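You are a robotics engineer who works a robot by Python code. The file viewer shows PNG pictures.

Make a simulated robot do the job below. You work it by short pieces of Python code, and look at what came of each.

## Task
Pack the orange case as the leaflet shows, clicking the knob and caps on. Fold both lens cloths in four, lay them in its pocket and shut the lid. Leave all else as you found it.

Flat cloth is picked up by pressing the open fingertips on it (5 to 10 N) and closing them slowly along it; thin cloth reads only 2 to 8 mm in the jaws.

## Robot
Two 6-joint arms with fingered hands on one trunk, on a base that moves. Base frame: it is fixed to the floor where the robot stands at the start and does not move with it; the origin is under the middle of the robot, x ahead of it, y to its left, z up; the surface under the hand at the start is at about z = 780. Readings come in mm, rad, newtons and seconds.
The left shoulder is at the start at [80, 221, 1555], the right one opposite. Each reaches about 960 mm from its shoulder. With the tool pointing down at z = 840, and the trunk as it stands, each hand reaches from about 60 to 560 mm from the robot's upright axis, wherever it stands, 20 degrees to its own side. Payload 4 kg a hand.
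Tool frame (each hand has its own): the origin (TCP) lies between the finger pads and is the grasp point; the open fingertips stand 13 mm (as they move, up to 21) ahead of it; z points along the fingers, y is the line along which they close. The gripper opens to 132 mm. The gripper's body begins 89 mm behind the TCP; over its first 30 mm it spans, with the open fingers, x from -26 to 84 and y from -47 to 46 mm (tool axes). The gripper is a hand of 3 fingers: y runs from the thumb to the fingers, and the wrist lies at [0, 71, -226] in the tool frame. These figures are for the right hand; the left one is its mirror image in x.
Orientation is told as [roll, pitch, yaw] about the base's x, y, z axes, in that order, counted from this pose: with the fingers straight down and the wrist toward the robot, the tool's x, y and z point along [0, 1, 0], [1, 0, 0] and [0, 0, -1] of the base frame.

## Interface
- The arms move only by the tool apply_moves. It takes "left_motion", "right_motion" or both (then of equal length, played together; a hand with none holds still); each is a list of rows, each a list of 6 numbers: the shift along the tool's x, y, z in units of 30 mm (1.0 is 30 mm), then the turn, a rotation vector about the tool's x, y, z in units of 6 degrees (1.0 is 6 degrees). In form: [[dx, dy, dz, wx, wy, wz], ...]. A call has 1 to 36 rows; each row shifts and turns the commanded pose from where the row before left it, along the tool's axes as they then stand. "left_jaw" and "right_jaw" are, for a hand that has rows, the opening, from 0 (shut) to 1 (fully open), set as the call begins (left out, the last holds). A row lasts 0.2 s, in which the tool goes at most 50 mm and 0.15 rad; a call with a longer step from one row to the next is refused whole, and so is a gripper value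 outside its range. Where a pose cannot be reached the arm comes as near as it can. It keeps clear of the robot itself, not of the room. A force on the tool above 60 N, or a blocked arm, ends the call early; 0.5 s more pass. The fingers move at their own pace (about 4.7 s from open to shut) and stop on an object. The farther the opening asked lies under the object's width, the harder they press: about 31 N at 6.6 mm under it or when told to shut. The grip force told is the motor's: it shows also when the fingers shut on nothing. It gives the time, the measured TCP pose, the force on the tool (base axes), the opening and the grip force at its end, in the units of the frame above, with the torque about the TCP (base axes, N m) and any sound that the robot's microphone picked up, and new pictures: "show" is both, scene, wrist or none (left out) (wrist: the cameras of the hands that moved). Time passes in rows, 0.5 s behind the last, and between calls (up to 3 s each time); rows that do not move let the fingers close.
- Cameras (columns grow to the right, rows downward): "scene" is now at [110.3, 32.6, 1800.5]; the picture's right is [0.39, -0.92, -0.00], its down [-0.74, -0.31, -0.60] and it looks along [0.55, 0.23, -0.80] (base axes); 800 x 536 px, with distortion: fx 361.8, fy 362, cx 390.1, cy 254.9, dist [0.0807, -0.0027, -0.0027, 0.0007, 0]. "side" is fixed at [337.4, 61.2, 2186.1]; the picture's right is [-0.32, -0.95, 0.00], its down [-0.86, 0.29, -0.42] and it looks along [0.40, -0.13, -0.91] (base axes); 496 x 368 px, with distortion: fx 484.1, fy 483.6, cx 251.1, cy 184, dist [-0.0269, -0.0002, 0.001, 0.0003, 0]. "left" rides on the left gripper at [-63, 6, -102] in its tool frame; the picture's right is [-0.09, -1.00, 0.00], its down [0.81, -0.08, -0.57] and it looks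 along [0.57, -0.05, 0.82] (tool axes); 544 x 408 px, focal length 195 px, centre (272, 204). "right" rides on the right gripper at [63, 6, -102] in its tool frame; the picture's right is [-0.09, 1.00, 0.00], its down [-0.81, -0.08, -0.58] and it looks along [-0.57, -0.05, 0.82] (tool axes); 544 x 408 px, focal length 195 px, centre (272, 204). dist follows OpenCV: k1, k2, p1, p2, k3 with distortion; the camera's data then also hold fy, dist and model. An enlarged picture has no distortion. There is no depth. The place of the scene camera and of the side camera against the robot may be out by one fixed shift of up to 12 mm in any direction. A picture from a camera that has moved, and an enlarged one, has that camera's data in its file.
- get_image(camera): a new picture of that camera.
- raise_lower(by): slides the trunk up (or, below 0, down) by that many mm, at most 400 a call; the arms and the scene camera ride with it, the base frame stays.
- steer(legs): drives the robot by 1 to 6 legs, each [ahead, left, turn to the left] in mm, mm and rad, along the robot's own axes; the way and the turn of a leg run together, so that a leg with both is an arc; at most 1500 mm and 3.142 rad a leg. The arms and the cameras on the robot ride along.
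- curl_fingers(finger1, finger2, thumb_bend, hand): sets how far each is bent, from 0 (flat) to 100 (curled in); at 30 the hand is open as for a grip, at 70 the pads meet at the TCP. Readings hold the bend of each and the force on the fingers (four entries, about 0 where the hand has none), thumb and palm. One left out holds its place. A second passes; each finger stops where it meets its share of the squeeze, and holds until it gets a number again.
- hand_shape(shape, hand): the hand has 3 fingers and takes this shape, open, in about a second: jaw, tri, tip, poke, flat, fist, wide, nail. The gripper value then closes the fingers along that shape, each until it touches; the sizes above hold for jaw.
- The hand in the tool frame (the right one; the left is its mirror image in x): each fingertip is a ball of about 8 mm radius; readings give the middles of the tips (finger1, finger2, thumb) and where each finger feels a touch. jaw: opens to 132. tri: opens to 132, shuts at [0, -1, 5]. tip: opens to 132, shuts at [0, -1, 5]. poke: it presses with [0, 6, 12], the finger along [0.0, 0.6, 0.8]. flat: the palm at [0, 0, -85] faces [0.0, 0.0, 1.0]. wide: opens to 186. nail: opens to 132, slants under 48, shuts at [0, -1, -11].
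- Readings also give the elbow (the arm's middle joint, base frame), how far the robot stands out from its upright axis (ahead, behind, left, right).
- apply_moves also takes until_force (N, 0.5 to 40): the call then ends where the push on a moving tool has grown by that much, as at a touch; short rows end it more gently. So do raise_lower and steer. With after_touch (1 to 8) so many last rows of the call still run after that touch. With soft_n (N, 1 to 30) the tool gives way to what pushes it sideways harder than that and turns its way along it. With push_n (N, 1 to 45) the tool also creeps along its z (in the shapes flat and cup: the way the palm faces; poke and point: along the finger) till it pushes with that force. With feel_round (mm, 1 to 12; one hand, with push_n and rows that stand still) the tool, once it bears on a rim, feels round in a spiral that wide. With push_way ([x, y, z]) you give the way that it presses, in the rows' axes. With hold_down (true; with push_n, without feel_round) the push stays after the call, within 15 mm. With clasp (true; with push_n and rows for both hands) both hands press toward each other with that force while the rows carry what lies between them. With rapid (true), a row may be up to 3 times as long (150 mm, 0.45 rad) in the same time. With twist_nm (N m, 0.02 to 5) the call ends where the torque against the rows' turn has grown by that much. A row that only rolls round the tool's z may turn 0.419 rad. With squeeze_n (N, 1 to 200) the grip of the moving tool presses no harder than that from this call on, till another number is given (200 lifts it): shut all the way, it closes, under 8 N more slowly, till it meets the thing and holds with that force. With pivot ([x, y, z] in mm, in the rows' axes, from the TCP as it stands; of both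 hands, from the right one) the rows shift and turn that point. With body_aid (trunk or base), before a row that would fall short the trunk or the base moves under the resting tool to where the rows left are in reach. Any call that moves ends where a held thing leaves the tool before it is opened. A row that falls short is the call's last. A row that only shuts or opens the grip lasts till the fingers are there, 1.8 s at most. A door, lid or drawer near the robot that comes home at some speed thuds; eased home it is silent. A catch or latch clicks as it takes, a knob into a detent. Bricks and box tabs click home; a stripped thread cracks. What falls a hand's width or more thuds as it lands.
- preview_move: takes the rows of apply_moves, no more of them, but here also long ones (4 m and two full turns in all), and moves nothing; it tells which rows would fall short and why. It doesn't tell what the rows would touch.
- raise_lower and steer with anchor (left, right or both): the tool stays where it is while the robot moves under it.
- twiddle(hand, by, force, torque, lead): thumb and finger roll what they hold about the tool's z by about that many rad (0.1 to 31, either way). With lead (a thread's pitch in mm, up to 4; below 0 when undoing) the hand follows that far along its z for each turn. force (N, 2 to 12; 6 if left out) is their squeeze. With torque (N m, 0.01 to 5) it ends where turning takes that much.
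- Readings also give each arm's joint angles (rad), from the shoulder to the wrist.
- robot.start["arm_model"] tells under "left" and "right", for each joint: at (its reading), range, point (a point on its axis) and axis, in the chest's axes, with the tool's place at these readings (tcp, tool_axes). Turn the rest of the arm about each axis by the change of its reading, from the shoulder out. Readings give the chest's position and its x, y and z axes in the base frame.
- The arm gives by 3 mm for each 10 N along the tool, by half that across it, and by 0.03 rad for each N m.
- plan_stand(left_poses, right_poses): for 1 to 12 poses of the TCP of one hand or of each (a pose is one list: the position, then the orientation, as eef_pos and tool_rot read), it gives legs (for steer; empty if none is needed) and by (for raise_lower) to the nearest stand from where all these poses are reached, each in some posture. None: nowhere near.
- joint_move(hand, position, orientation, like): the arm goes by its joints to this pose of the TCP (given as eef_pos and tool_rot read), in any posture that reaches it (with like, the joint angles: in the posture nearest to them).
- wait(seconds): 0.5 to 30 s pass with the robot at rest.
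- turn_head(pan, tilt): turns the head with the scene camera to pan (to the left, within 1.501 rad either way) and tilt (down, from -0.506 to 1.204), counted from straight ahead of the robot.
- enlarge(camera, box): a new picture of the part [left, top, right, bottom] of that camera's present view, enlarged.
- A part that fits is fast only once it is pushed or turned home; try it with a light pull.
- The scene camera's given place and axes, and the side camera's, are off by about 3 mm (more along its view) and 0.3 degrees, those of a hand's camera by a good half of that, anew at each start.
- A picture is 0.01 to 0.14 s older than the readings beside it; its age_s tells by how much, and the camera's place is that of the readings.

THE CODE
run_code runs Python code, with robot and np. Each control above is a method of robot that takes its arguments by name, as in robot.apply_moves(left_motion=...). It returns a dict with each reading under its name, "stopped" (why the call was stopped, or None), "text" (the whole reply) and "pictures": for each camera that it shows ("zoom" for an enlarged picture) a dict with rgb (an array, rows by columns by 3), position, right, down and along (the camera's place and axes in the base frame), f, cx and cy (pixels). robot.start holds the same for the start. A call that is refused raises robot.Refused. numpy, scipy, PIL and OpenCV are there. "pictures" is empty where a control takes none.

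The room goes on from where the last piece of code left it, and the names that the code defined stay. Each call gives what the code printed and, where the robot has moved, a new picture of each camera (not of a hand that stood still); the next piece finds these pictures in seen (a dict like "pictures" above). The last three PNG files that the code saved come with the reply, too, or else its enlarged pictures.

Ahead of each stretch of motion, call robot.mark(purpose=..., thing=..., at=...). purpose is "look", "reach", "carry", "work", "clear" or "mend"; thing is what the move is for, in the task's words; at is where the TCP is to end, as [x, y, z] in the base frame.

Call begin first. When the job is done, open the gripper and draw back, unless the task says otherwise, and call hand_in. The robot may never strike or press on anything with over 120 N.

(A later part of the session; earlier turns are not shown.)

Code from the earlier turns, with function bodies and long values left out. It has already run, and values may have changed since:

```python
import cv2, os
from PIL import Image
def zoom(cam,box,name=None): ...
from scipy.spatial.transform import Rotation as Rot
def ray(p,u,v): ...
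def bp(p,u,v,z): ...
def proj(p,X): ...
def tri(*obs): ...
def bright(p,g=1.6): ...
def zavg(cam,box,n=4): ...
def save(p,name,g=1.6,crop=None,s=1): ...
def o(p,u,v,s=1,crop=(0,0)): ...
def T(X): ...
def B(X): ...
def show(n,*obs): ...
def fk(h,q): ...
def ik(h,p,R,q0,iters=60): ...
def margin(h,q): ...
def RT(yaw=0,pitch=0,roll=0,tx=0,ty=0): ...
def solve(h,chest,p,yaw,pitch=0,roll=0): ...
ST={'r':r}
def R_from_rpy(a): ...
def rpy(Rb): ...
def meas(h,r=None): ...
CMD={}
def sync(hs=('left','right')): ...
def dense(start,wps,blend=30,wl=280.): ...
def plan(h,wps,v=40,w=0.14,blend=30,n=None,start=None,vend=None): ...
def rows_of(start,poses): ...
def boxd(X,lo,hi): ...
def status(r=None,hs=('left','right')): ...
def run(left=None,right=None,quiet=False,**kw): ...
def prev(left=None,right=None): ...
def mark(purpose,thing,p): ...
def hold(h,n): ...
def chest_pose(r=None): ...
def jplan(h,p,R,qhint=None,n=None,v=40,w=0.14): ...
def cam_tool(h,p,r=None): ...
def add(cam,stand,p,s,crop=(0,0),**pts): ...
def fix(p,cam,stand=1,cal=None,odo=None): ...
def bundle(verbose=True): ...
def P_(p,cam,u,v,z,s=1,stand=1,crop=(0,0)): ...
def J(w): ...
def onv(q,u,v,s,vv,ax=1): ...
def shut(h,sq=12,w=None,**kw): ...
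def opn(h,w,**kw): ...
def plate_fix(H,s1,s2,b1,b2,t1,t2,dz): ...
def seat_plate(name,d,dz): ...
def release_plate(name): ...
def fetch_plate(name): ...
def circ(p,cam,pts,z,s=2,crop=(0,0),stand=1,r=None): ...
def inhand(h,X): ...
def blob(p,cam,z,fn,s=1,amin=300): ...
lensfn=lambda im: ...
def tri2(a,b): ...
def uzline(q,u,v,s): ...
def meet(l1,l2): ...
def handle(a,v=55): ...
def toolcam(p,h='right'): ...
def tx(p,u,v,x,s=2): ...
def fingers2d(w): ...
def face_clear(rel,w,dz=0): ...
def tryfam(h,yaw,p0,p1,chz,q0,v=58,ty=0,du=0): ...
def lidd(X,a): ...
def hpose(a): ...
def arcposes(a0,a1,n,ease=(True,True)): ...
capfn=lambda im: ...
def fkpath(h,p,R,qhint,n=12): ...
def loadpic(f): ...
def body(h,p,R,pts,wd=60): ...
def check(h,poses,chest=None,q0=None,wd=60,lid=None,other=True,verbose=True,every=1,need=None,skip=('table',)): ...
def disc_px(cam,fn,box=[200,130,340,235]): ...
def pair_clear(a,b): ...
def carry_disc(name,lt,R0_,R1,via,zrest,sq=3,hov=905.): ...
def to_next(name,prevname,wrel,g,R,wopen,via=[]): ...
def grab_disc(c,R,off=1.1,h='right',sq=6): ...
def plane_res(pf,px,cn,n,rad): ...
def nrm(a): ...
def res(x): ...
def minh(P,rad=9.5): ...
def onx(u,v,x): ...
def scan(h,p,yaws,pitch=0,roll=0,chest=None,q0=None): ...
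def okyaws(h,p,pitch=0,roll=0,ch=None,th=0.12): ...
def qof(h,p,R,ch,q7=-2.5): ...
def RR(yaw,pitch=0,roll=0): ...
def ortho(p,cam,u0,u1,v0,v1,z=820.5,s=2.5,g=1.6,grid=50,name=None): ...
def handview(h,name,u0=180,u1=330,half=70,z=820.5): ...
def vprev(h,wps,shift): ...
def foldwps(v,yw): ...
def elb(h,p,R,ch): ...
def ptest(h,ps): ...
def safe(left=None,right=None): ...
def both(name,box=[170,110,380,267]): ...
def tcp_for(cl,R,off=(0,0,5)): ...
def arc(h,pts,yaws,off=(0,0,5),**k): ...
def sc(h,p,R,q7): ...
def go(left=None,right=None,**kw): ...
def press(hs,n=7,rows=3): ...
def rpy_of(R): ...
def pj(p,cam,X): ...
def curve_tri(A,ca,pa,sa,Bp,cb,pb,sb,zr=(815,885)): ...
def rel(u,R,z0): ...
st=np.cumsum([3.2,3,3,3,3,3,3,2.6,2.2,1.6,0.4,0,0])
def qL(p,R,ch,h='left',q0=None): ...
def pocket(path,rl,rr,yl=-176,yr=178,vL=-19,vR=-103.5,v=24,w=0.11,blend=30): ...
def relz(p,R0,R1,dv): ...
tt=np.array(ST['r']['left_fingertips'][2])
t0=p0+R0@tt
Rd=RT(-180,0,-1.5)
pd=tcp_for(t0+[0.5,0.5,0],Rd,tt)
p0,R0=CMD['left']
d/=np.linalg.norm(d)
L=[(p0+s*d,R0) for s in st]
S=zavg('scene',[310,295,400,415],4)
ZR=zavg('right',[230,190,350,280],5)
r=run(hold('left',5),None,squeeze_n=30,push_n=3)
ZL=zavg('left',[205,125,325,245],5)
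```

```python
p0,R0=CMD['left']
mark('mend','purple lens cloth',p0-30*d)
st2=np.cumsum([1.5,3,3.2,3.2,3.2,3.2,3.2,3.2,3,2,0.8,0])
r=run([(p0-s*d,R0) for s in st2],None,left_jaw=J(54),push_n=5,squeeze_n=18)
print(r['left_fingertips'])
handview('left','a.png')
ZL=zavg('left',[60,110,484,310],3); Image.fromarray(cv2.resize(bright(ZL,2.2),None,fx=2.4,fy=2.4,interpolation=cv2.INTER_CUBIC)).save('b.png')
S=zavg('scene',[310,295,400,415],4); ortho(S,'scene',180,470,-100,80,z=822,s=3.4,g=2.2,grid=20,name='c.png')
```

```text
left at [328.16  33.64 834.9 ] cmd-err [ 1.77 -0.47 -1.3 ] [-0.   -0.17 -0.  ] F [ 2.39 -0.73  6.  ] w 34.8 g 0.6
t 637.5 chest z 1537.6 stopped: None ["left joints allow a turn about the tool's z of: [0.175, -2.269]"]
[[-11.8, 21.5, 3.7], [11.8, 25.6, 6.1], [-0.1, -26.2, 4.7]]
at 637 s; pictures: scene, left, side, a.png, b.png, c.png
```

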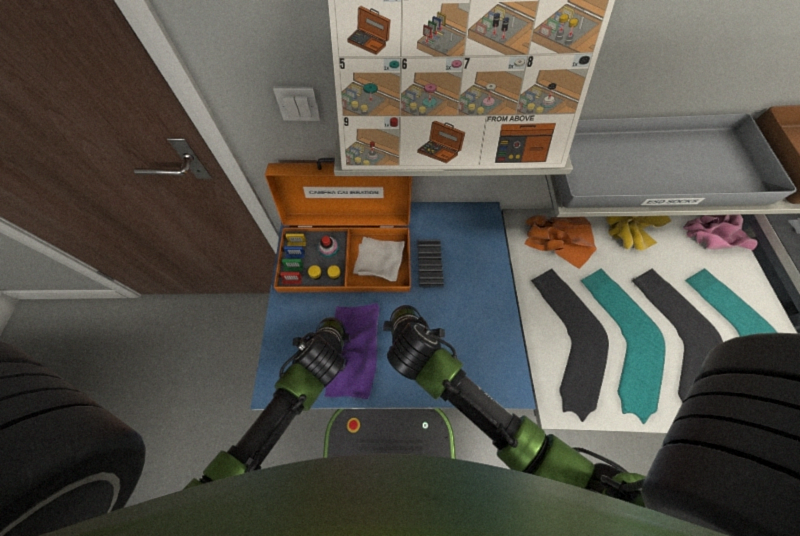

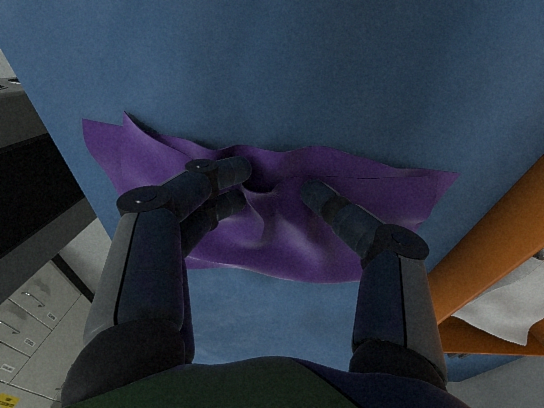

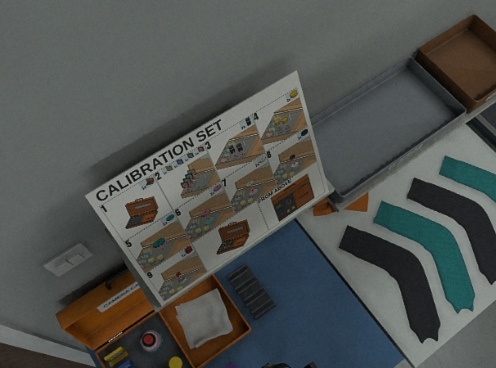

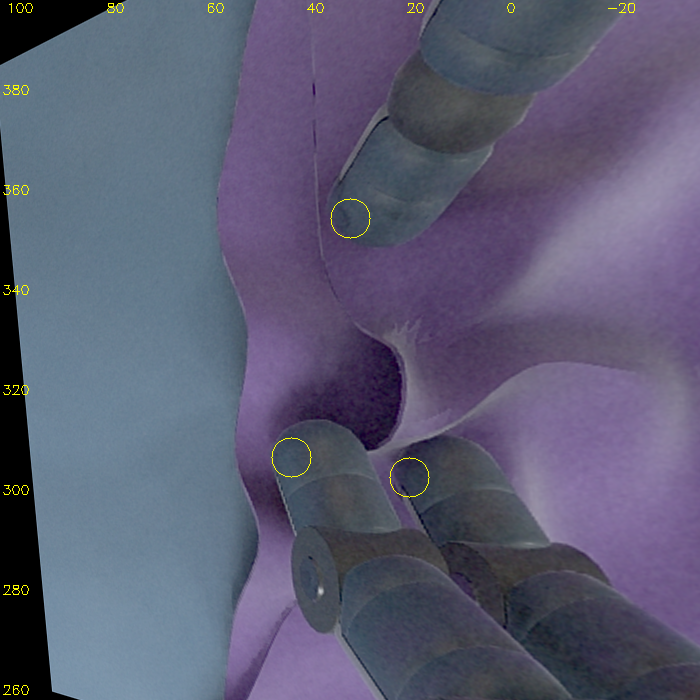

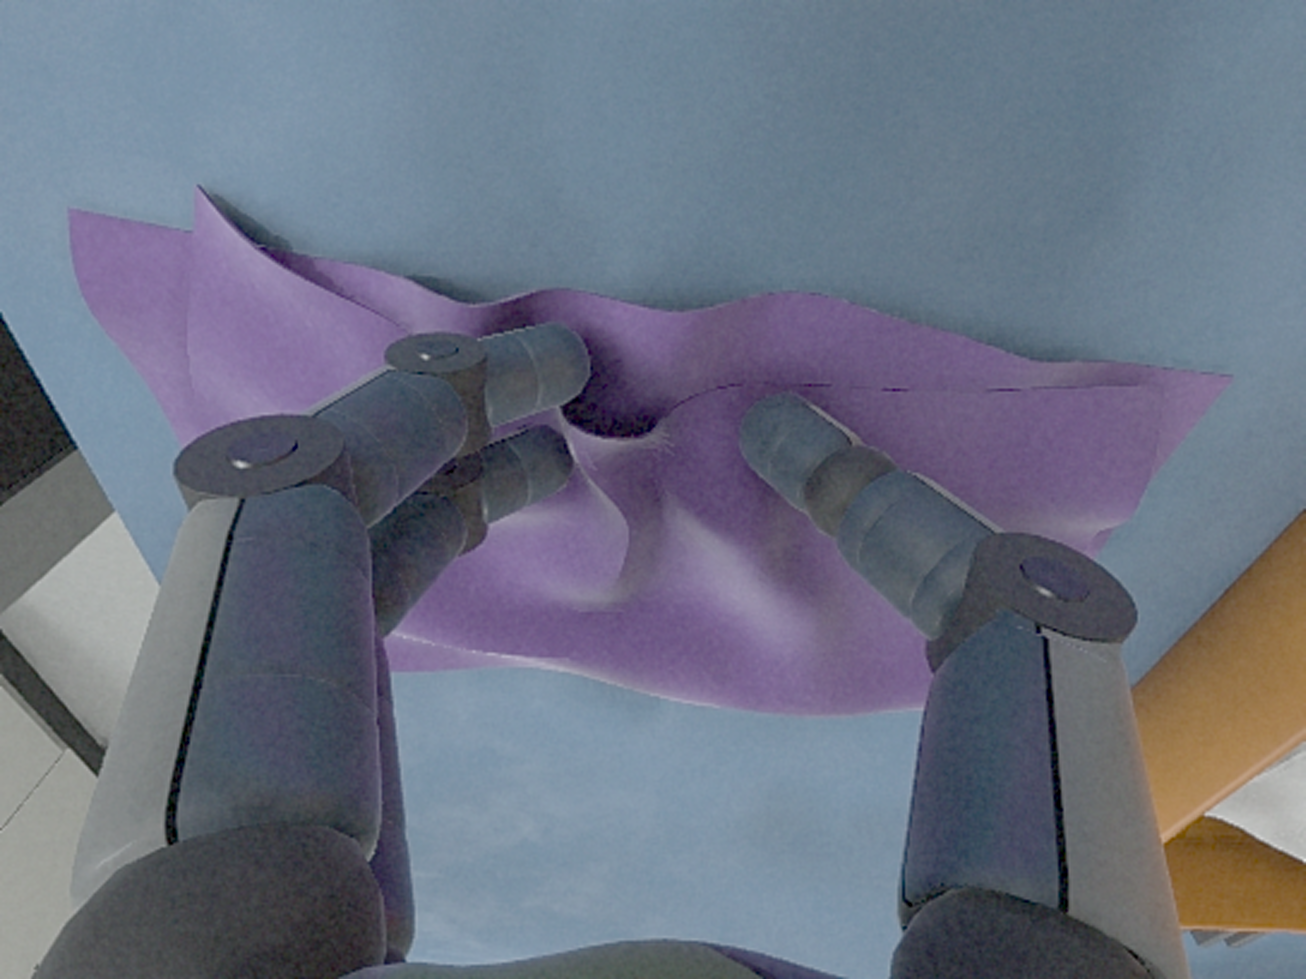

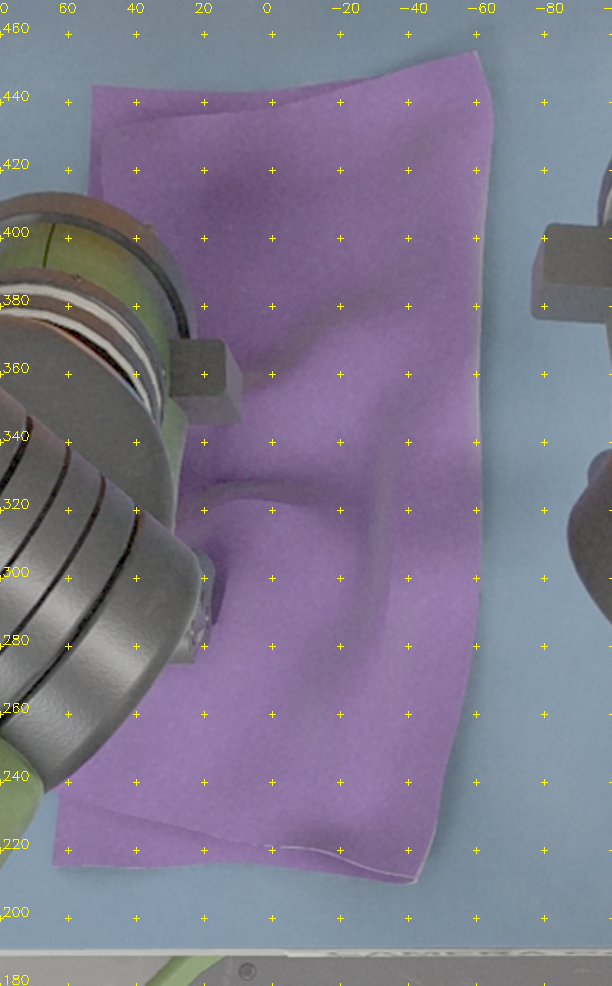

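```python
p0,R0=CMD['left']
thl=np.array([-0.2,-39,3.6]); Rd=RT(-180,0,-5.5); pd=tcp_for((368,35,835),Rd,thl)
mark('mend','purple lens cloth',pd)
L=[(p0+[0,0,6],R0),(pd+[0,0,8],Rd),(pd+[0,0,8],Rd),(pd+[0,0,6],Rd),(pd+[0,0,3],Rd),(pd,Rd)]
check('left',L,need=5,wd=58)
r=go(L,None,left_jaw=J(58)); press(['left'],8)
r=ST['r']; print([ (CMD['left'][0]+CMD['left'][1]@t).round(1) for t in np.array(r['left_fingertips'])])
handview('left','a.png')
ZL=zavg('left',[60,110,484,310],3); Image.fromarray(cv2.resize(bright(ZL,2.2),None,fx=2.4,fy=2.4,interpolation=cv2.INTER_CUBIC)).save('b.png')
```

```text
left 6 rows; ikerr 0.0 margin 0.5 dq 0.15 {'table': (2, 'tip')} q [-0.42 -0.51  0.    1.81 -0.33 -0.64 -2.49]
left at [327.6   36.64 836.2 ] cmd-err [-1.4   1.49 -2.4 ] [ 0.4   0.29 -0.08] F [0.69 0.21 1.6 ] w 57.6 g 0.1
t 638.9 chest z 1537.5 stopped: None ["left joints allow a turn about the tool's z of: [0.175, -2.269]"]
left at [327.49  36.25 835.5 ] cmd-err [0. 0. 0.] [0. 0. 0.] F [0.82 1.32 9.  ] w 57.6 g 0.1
t 639.9 chest z 1537.6 stopped: None ["left joints allow a turn about the tool's z of: [0.175, -2.443]"]
[array([290.8,  48. , 829.5]), array([290.2,  23.4, 831.4]), array([365.4,  35.6, 831.3])]
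at 640 s; pictures: scene, left, side, a.png, b.png
```

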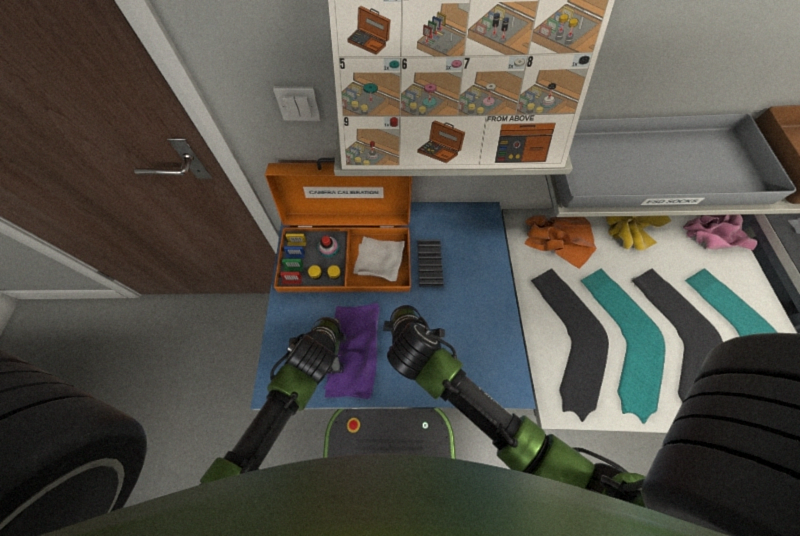

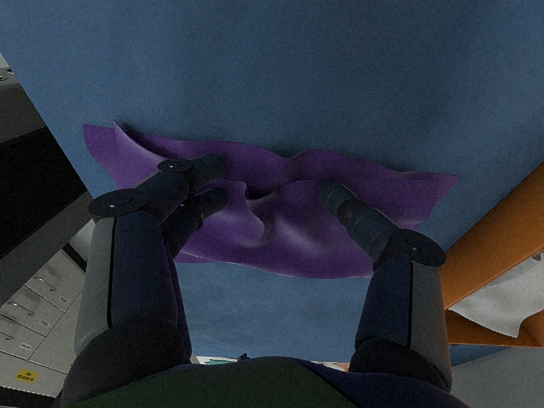

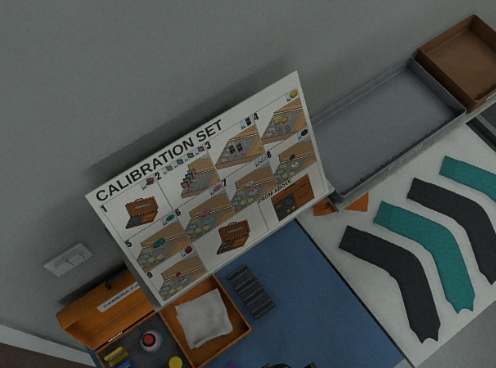

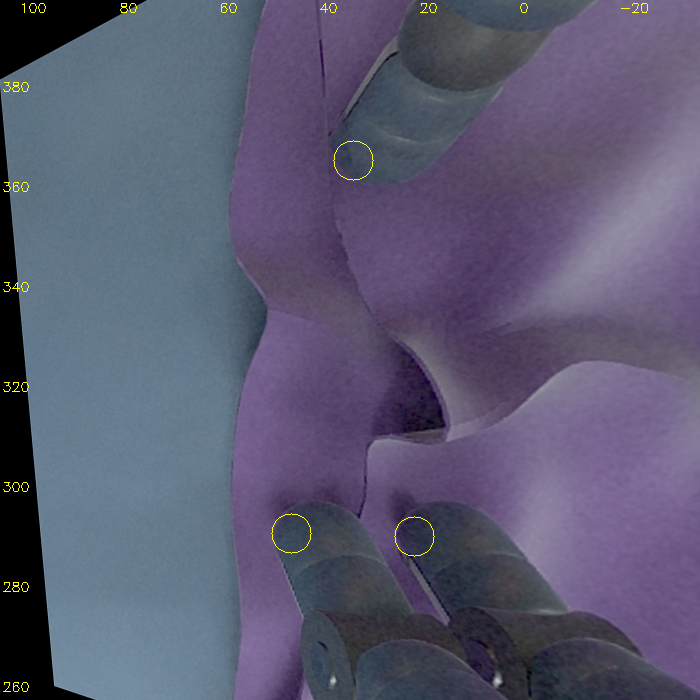

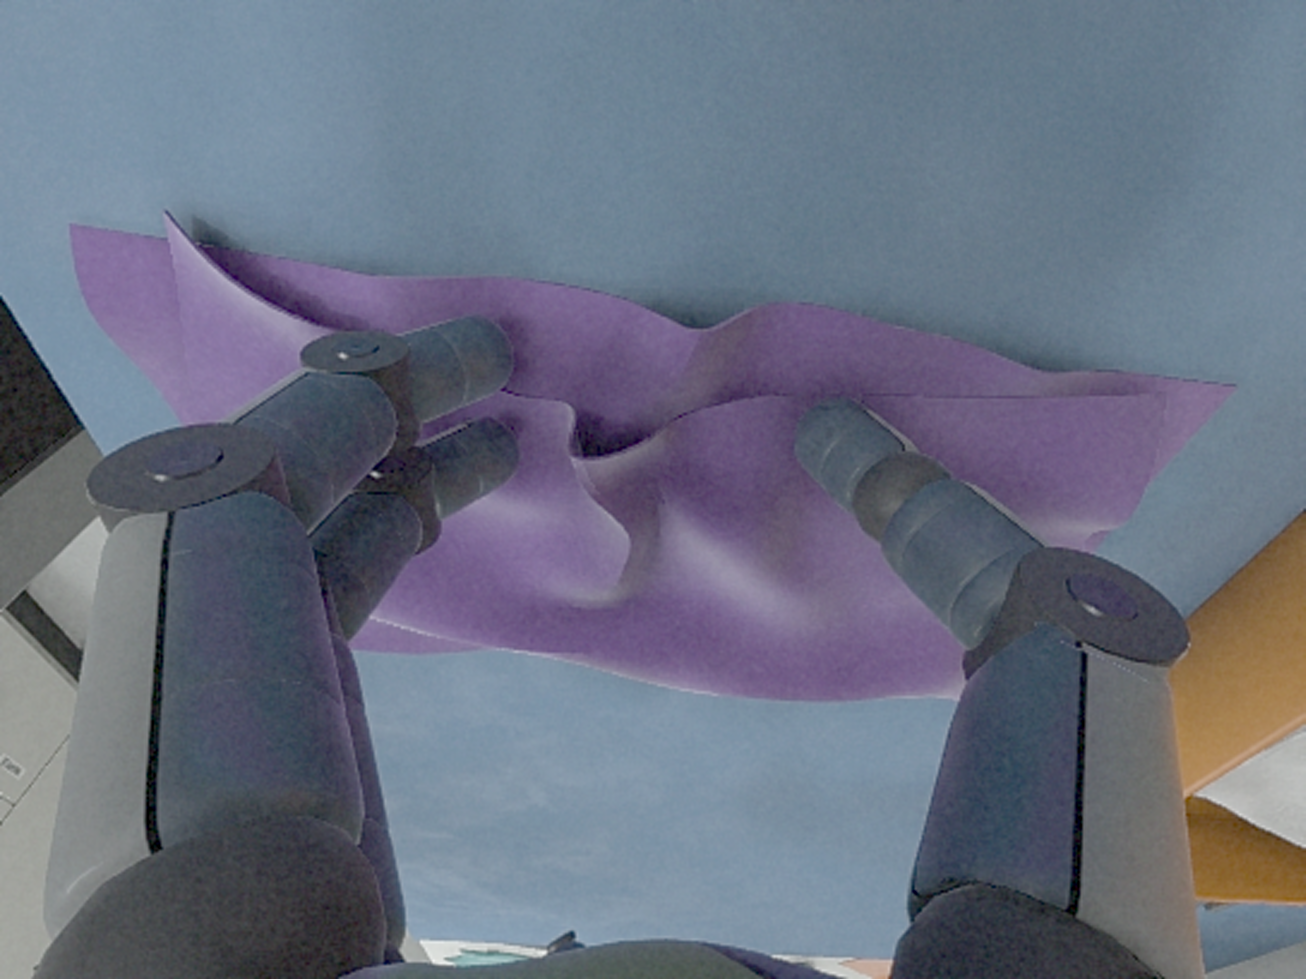

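```python
p0,R0=CMD['left']
mark('work','purple lens cloth',p0+30*d)
r=run([(p0+s*d,R0) for s in np.cumsum([2.6,2.6,2.6,2.6,2.6,2.2,1.2])],None,left_jaw=J(22),squeeze_n=22,push_n=8)
print([ (CMD['left'][0]+CMD['left'][1]@t).round(1) for t in np.array(r['left_fingertips'])])
ZL=zavg('left',[60,110,484,310],3); Image.fromarray(cv2.resize(bright(ZL,2.2),None,fx=2.4,fy=2.4,interpolation=cv2.INTER_CUBIC)).save('b.png')
ZL=zavg('left',[205,125,335,245],4); Image.fromarray(cv2.resize(bright(ZL,2.8),None,fx=2,fy=2,interpolation=cv2.INTER_CUBIC)).save('a.png')
```

```text
left at [343.6   35.96 833.2 ] cmd-err [-0.29 -0.29 -2.3 ] [-0.29 -0.23  0.  ] F [-2.45  1.58 11.7 ] w 13.2 g 1.2
t 641.9 chest z 1537.6 stopped: None ["left joints allow a turn about the tool's z of: [0.175, -2.443]"]
[array([330.8,  47.9, 829.9]), array([335.2,  24. , 830.3]), array([353.4,  36. , 831.1])]
at 642 s; pictures: scene, left, side, b.png, a.png
```

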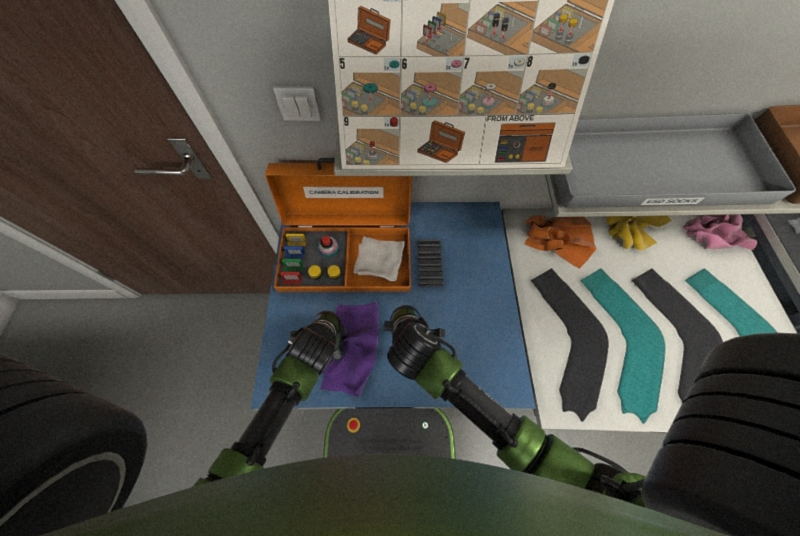

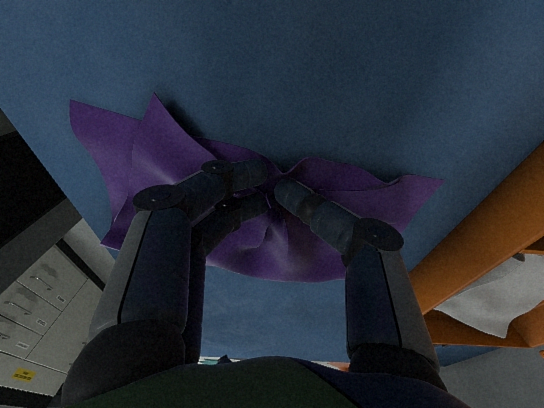

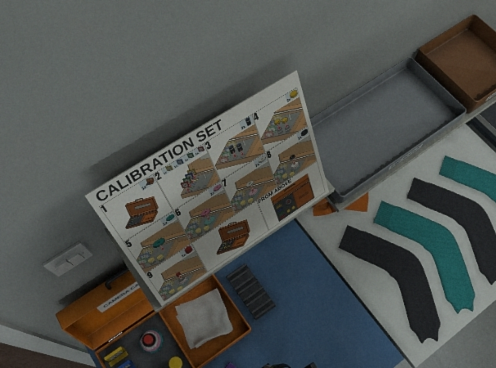

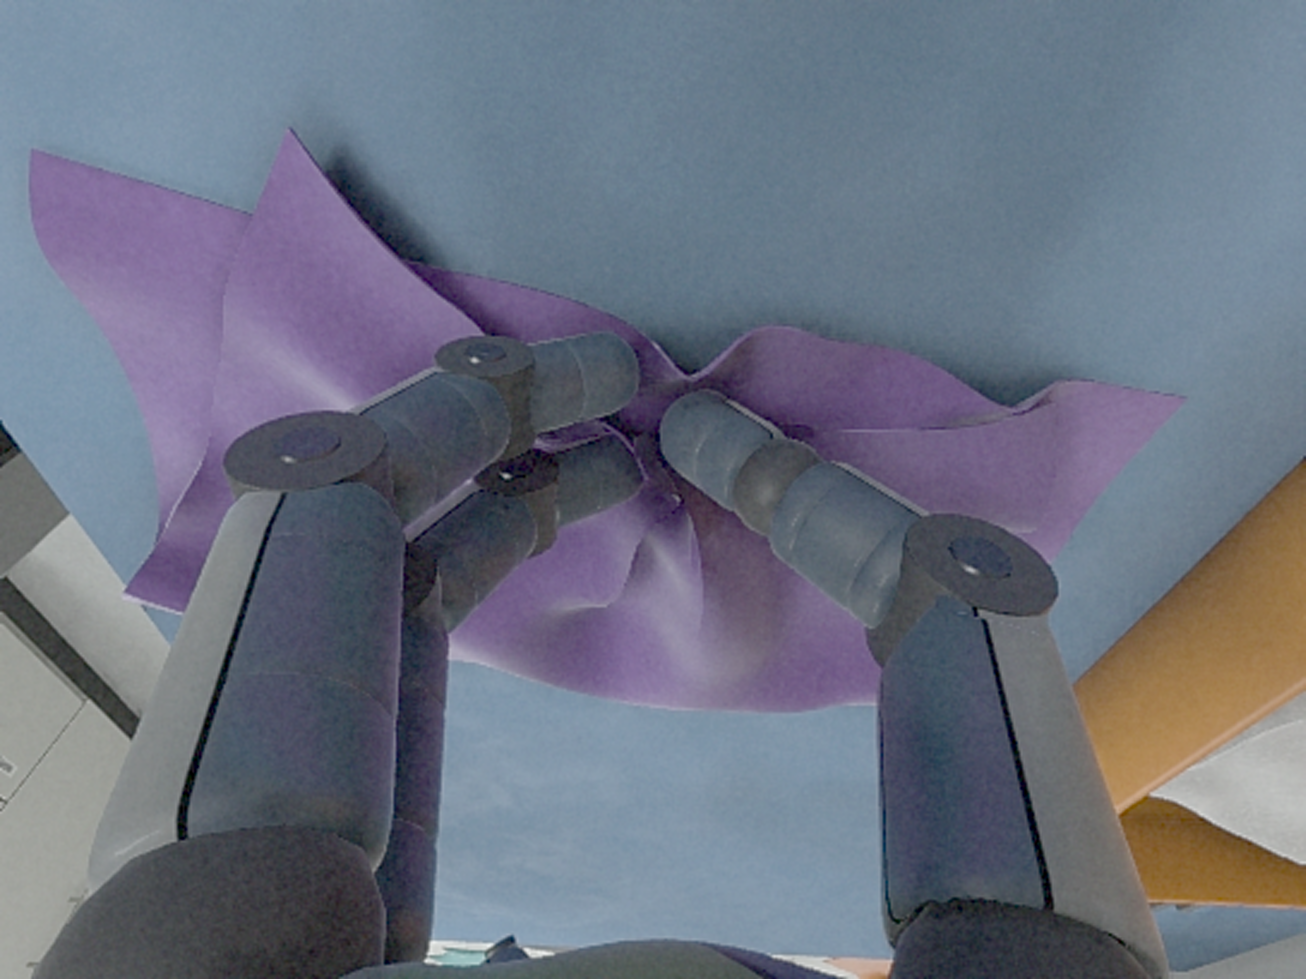

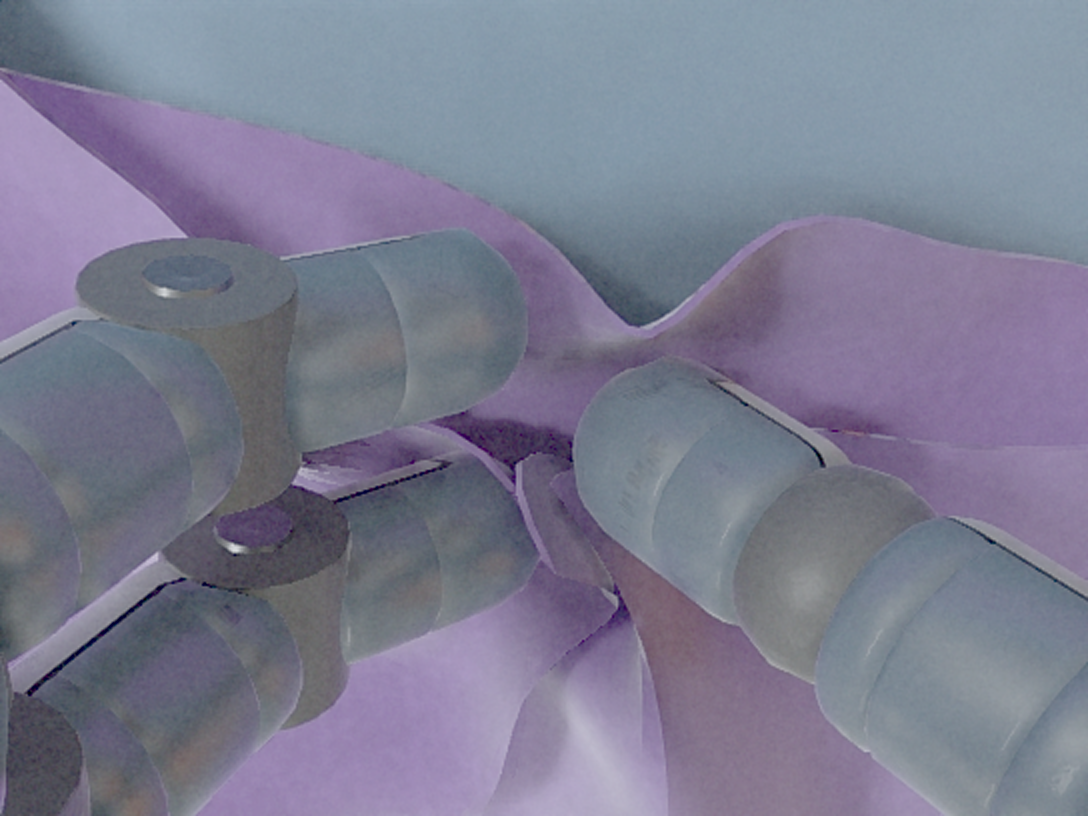

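```python
p0,R0=CMD['left']
mark('mend','purple lens cloth',p0-22*d)
r=run([(p0-s*d,R0) for s in np.cumsum([1.5,3,3,3,3,3,3,2,1])],None,left_jaw=J(58),push_n=3.5)
p0,R0=CMD['left']; print([ (p0+R0@t).round(1) for t in np.array(r['left_fingertips'])])
Rd=RT(-186,0,-5); pd=tcp_for((366,36,835),Rd,thl)
r=go([(p0+[0,0,7],R0),(pd+[0,0,9],Rd),(pd+[0,0,5],Rd)],None)
print([ (meas('left')[0]+Rd@t).round(1) for t in np.array(r['left_fingertips'])])
handview('left','a.png')
ZL=zavg('left',[60,110,484,310],3); Image.fromarray(cv2.resize(bright(ZL,2.2),None,fx=2.4,fy=2.4,interpolation=cv2.INTER_CUBIC)).save('b.png')
ortho(ZL,'left',190,470,-80,100,z=821,s=3.4,g=2.4,grid=20,name='c.png')
```

```text
left at [321.83  35.88 834.2 ] cmd-err [ 0.74 -0.09  1.  ] [-0.11  0.    0.  ] F [1.76 0.62 6.1 ] w 27.2 g 0.8
t 644.3 chest z 1537.6 stopped: None ["left joints allow a turn about the tool's z of: [0.0, -2.443]"]
[array([307.6,  47.9, 830.1]), array([300.5,  23.1, 830.6]), array([343.7,  35.5, 830.5])]
left at [327.08  39.72 841.1 ] cmd-err [-0.12 -0.46 -2.15] [0.3  0.21 0.05] F [-0.39 -0.61 -0.4 ] w 57.2 g 0.0
t 645.5 chest z 1537.5 stopped: None ["left joints allow a turn about the tool's z of: [0.0, -2.443]"]
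[array([292.6,  54.4, 834.6]), array([289.3,  30.6, 837.1]), array([365.2,  35.1, 837.2])]
at 646 s; pictures: scene, left, side, a.png, b.png, c.png
```

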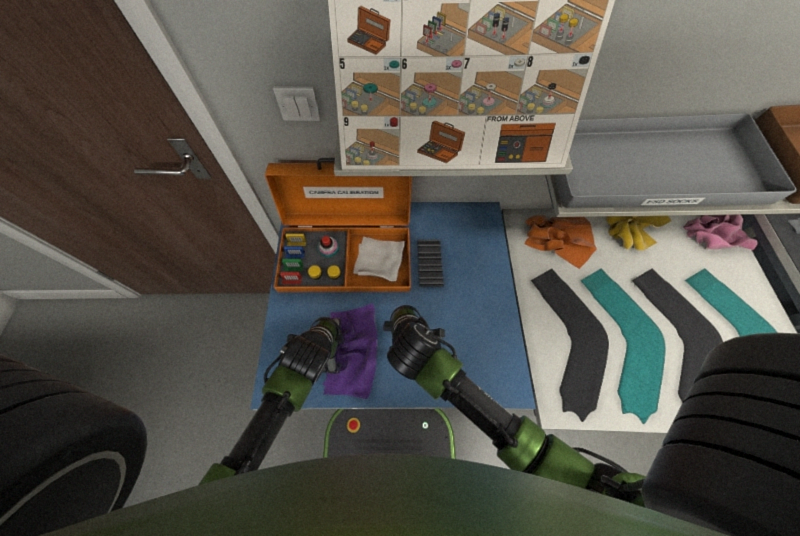

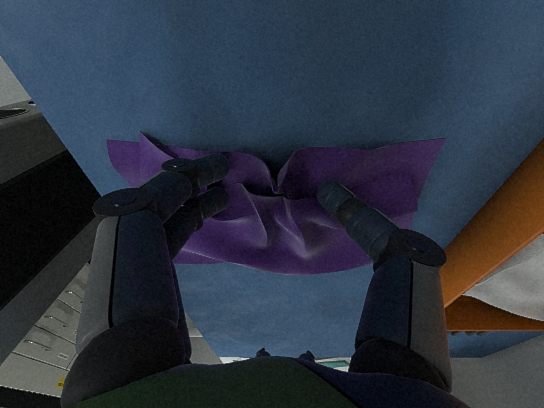

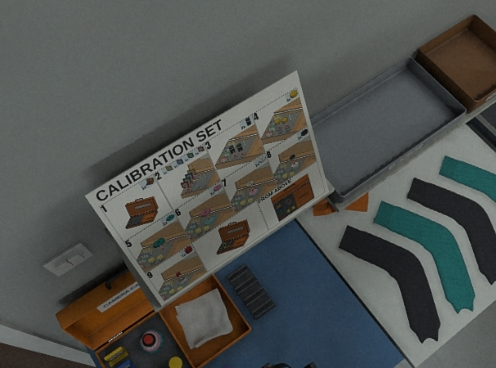

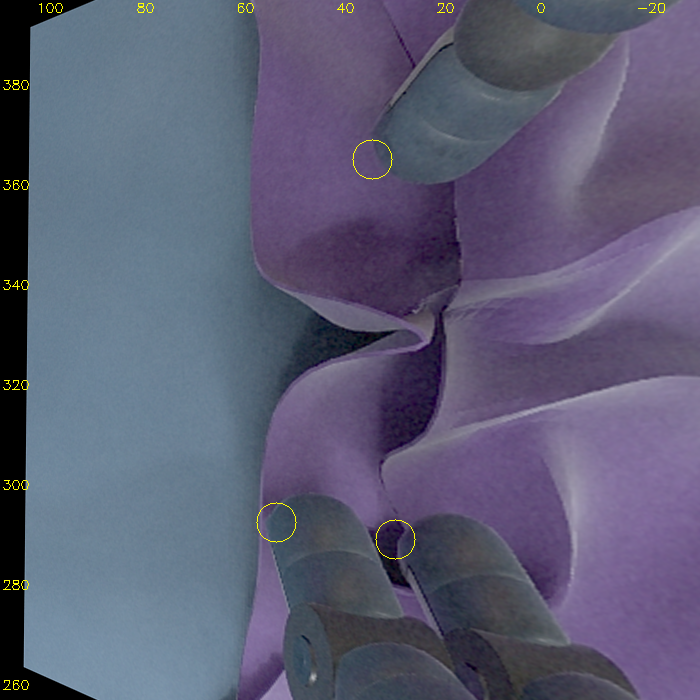

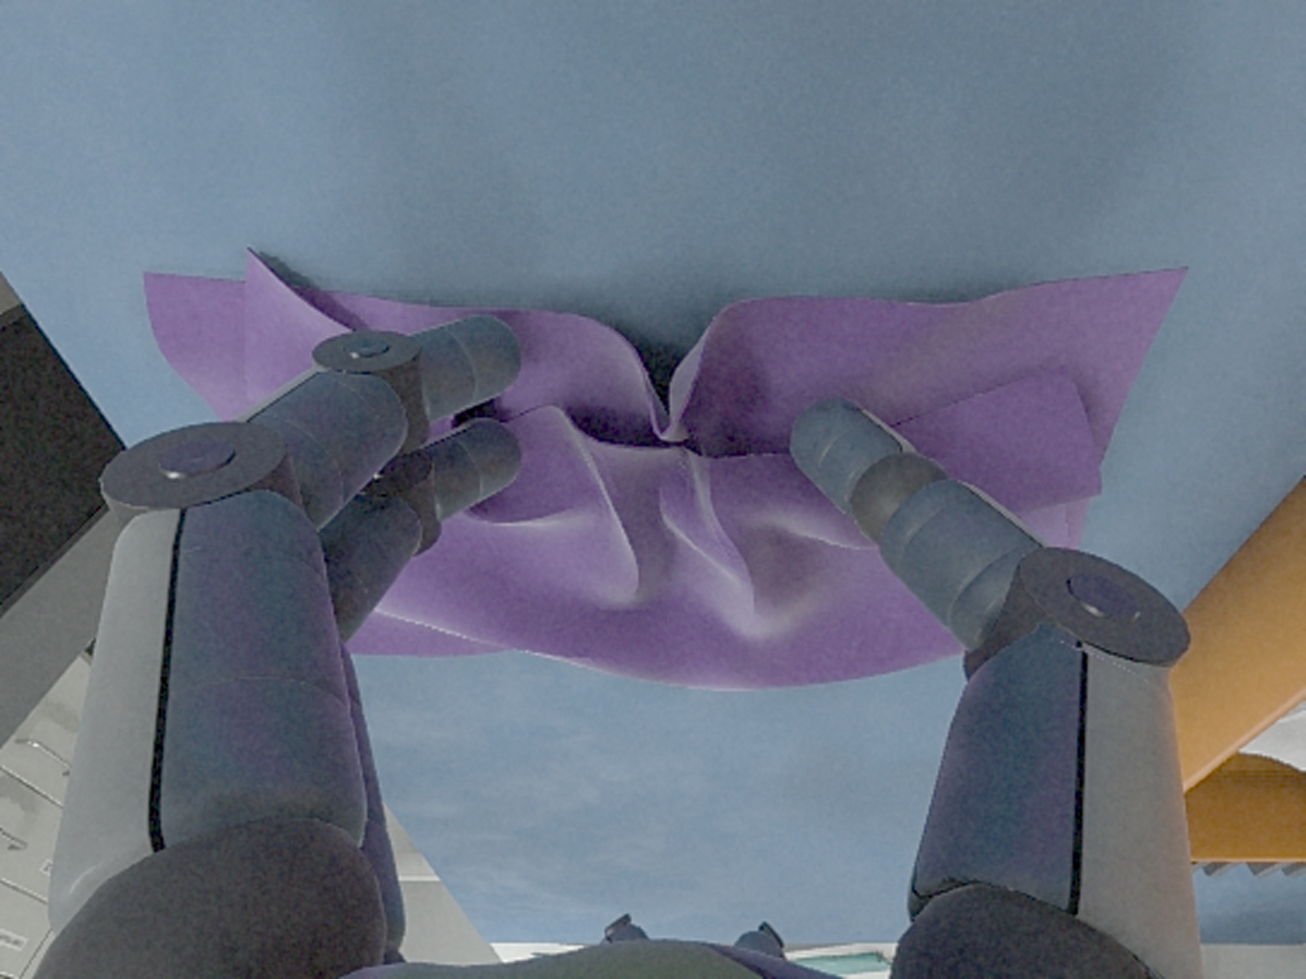

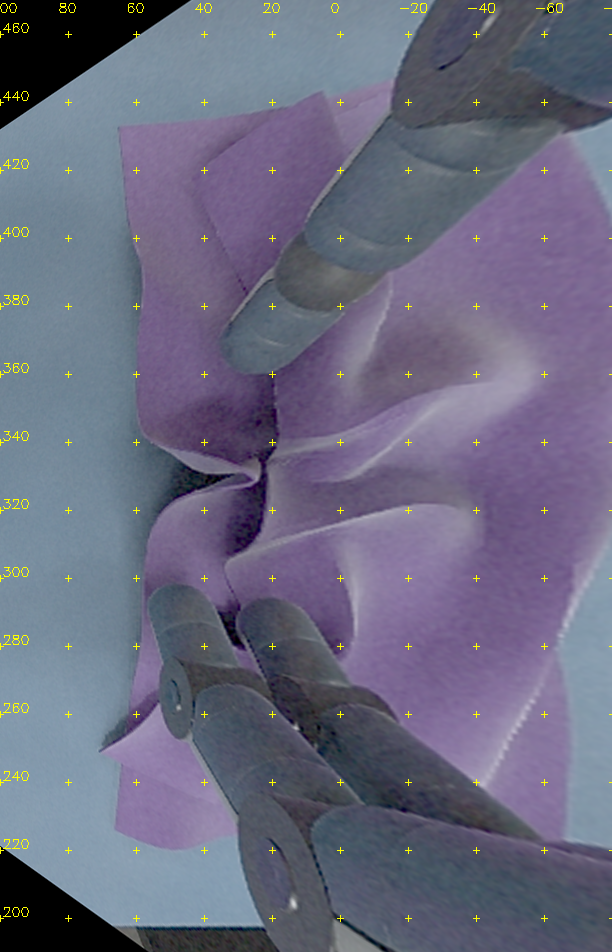

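```python
ZR=zavg('right',[215,180,345,278],6); im=cv2.resize(bright(ZR,2.4),None,fx=2,fy=2,interpolation=cv2.INTER_CUBIC)
ZL=zavg('left',[205,130,345,260],5); Image.fromarray(cv2.resize(bright(ZL,2.8),None,fx=2,fy=2,interpolation=cv2.INTER_CUBIC)).save('a.png')
PLf=zavg('left',[60,110,484,310],1)
for nm,(x,y) in {'lowapex':(668,440),'topfar':(690,449),'topnear':(597,444),'topflank':(760,455)}.items():
    for z,c in ((830,(255,0,0)),(840,(255,255,0)),(850,(0,255,0))):
        X=P_(PLf,'left',x,y,z,2.4); q=pj(ZR,'right',X+[-1,-1,0])*2+0.5; cv2.circle(im,(int(q[0]),int(q[1])),3,c,-1); print(nm,X)
    cv2.putText(im,nm,(int(q[0])+4,int(q[1])+14),0,0.45,(255,255,255),1)
Image.fromarray(im).save('b.png')
```

```text
lowapex [330.43  30.5  830.  ]
lowapex [330.23  37.99 840.  ]
lowapex [330.04  45.49 850.  ]
topfar [335.43  27.9  830.  ]
topfar [334.77  35.64 840.  ]
topfar [334.11  43.38 850.  ]
topnear [314.44  29.52 830.  ]
topnear [315.72  37.1  840.  ]
topnear [317.    44.69 850.  ]
topflank [351.48  26.03 830.  ]
topflank [349.33  33.94 840.  ]
topflank [347.18  41.85 850.  ]
at 646 s; pictures: a.png, b.png
```

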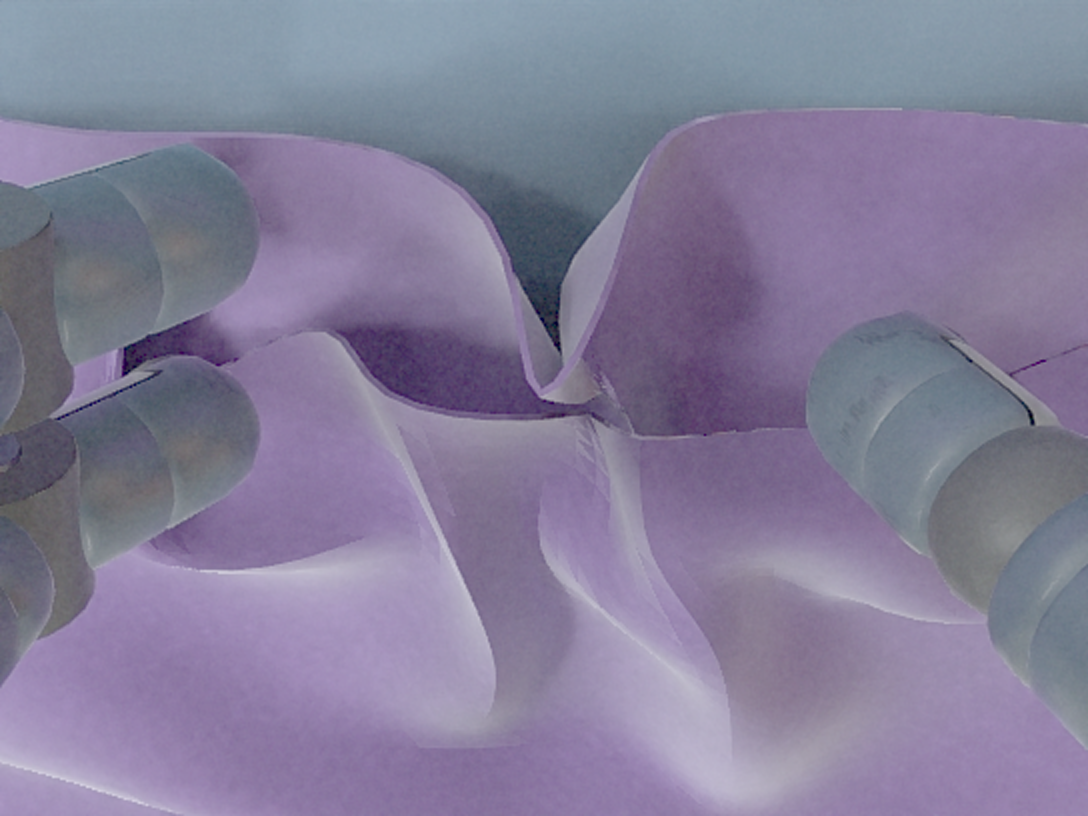

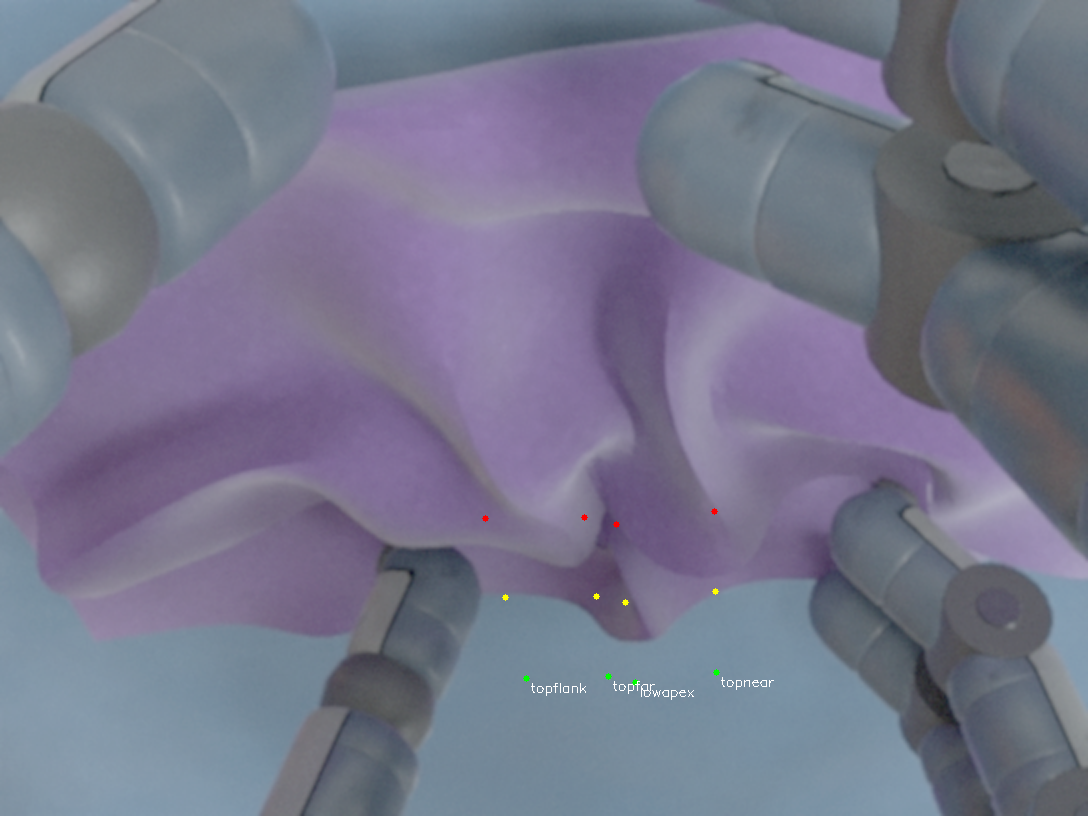

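```python
status()
```

```text
left at [327.08  39.72 841.1 ] cmd-err [-0.12 -0.46 -2.15] [0.3  0.21 0.05] F [-0.39 -0.61 -0.4 ] w 57.2 g 0.0
right at [ 335.14 -115.01  898.8 ] cmd-err [ 0.14 -0.01 -1.2 ] [-0.42 -0.23 -0.1 ] F [ 0.7  -0.11  0.3 ] w 23.6 g 0.1
t 645.5 chest z 1537.5 stopped: None ["left joints allow a turn about the tool's z of: [0.0, -2.443]"]
at 646 s; pictures: none, as the robot has not moved
```

```python
Z=zavg('scene',[300,285,410,425],4)
ortho(Z,'scene',180,480,-110,140,z=822,s=3.2,g=1.8,name='a.png')
Zl=zavg('left',[170,110,380,267],4); Image.fromarray(bright(Zl,2.2)).save('b.png')
Image.fromarray(bright(robot.get_image(camera='scene')['pictures']['scene'],1.3)).save('c.png')
p,R=meas('left'); print(np.array(ST['r']['left_fingertips'])@R.T+p)
```

```text
[[292.54  54.4  834.8 ]
 [289.26  30.63 837.16]
 [365.24  35.21 837.02]]
at 646 s; pictures: a.png, b.png, c.png
```

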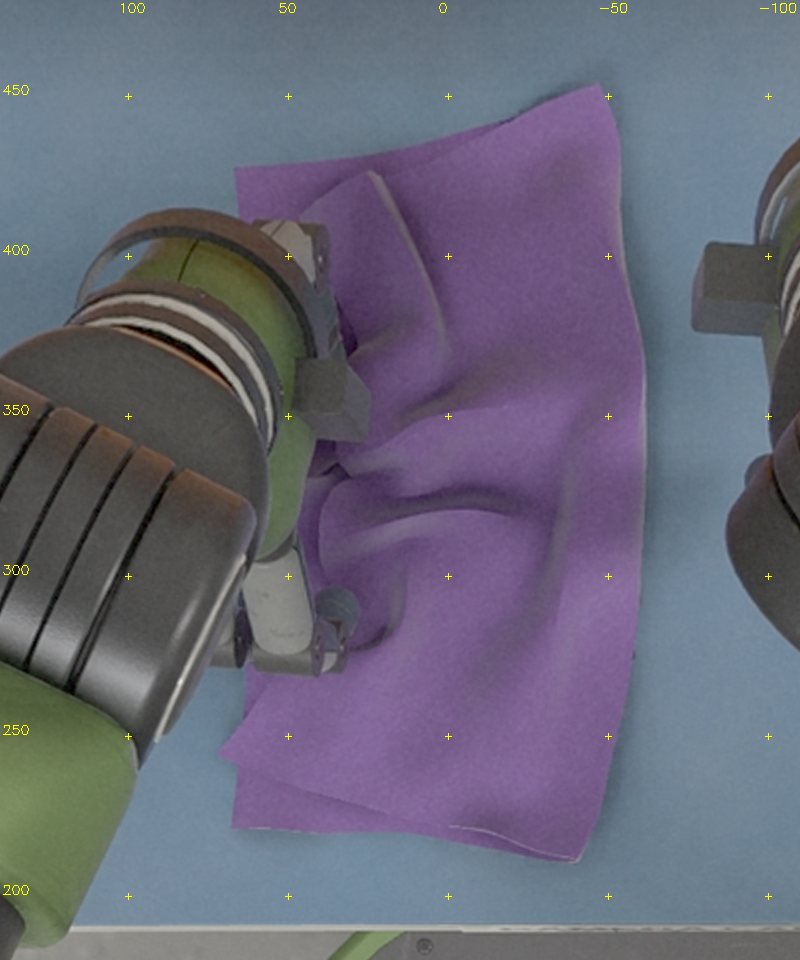

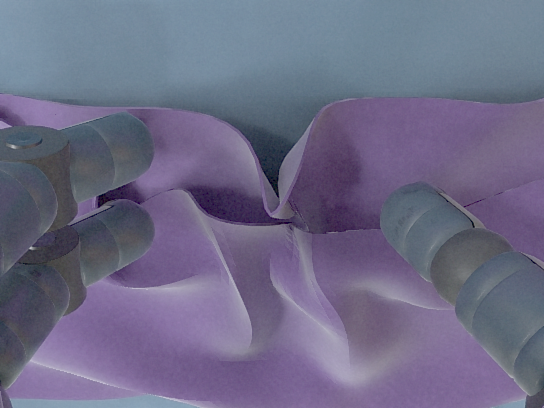

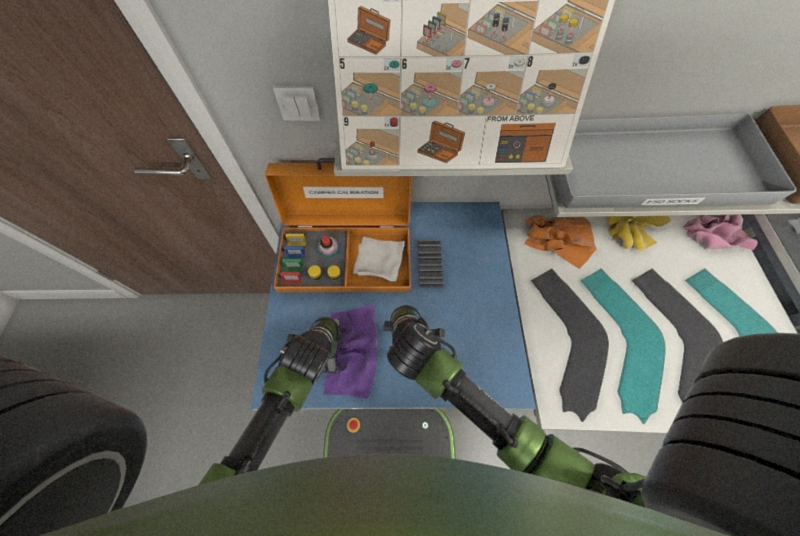

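```python
Rl=RT(-180,0,-2)
mark('reach','purple lens cloth',(327,29,832))
sync(['left'])
L=plan('left',[((327,30,841),Rl),((327,29,835),Rl)],v=6,w=0.05,blend=4,n=5)
go(left=L,left_jaw=J(44))
press(['left'],4.5)
p,R=meas('left'); print(np.array(ST['r']['left_fingertips'])@R.T+p)
Zl=zavg('left',[170,110,380,267],3); Image.fromarray(bright(Zl,2.2)).save('b.png')
```

```text
left at [326.81  29.56 837.2 ] cmd-err [-0.19  0.56  2.2 ] [-0.52 -0.11 -0.08] F [ 0.07 -0.12 -0.1 ] w 38.4 g 0.0
t 646.6 chest z 1537.5 stopped: stopped in row 5 (left hand): the held thing left the tool; the commanded pose is now the measured one ["left joints allow a turn about the tool's z of: [0.175, -2.094]", 'stopped in row 5 (left hand): the held thing left the tool; the commanded pose is now the measured one']
Traceback (most recent call last):
  File "code264", line 5, in <module>
    go(left=L,left_jaw=J(44))
    ~~^^^^^^^^^^^^^^^^^^^^^^^
  File "code177", line 2, in go
    safe(left,right); r=run(left,right,**kw); assert r['stopped'] is None,r['stopped']; assert 'out of reach' not in r['text']; return r
                                                     ^^^^^^^^^^^^^^^^^^^^
AssertionError: stopped in row 5 (left hand): the held thing left the tool; the commanded pose is now the measured one
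at 647 s; pictures: scene, left, side
```

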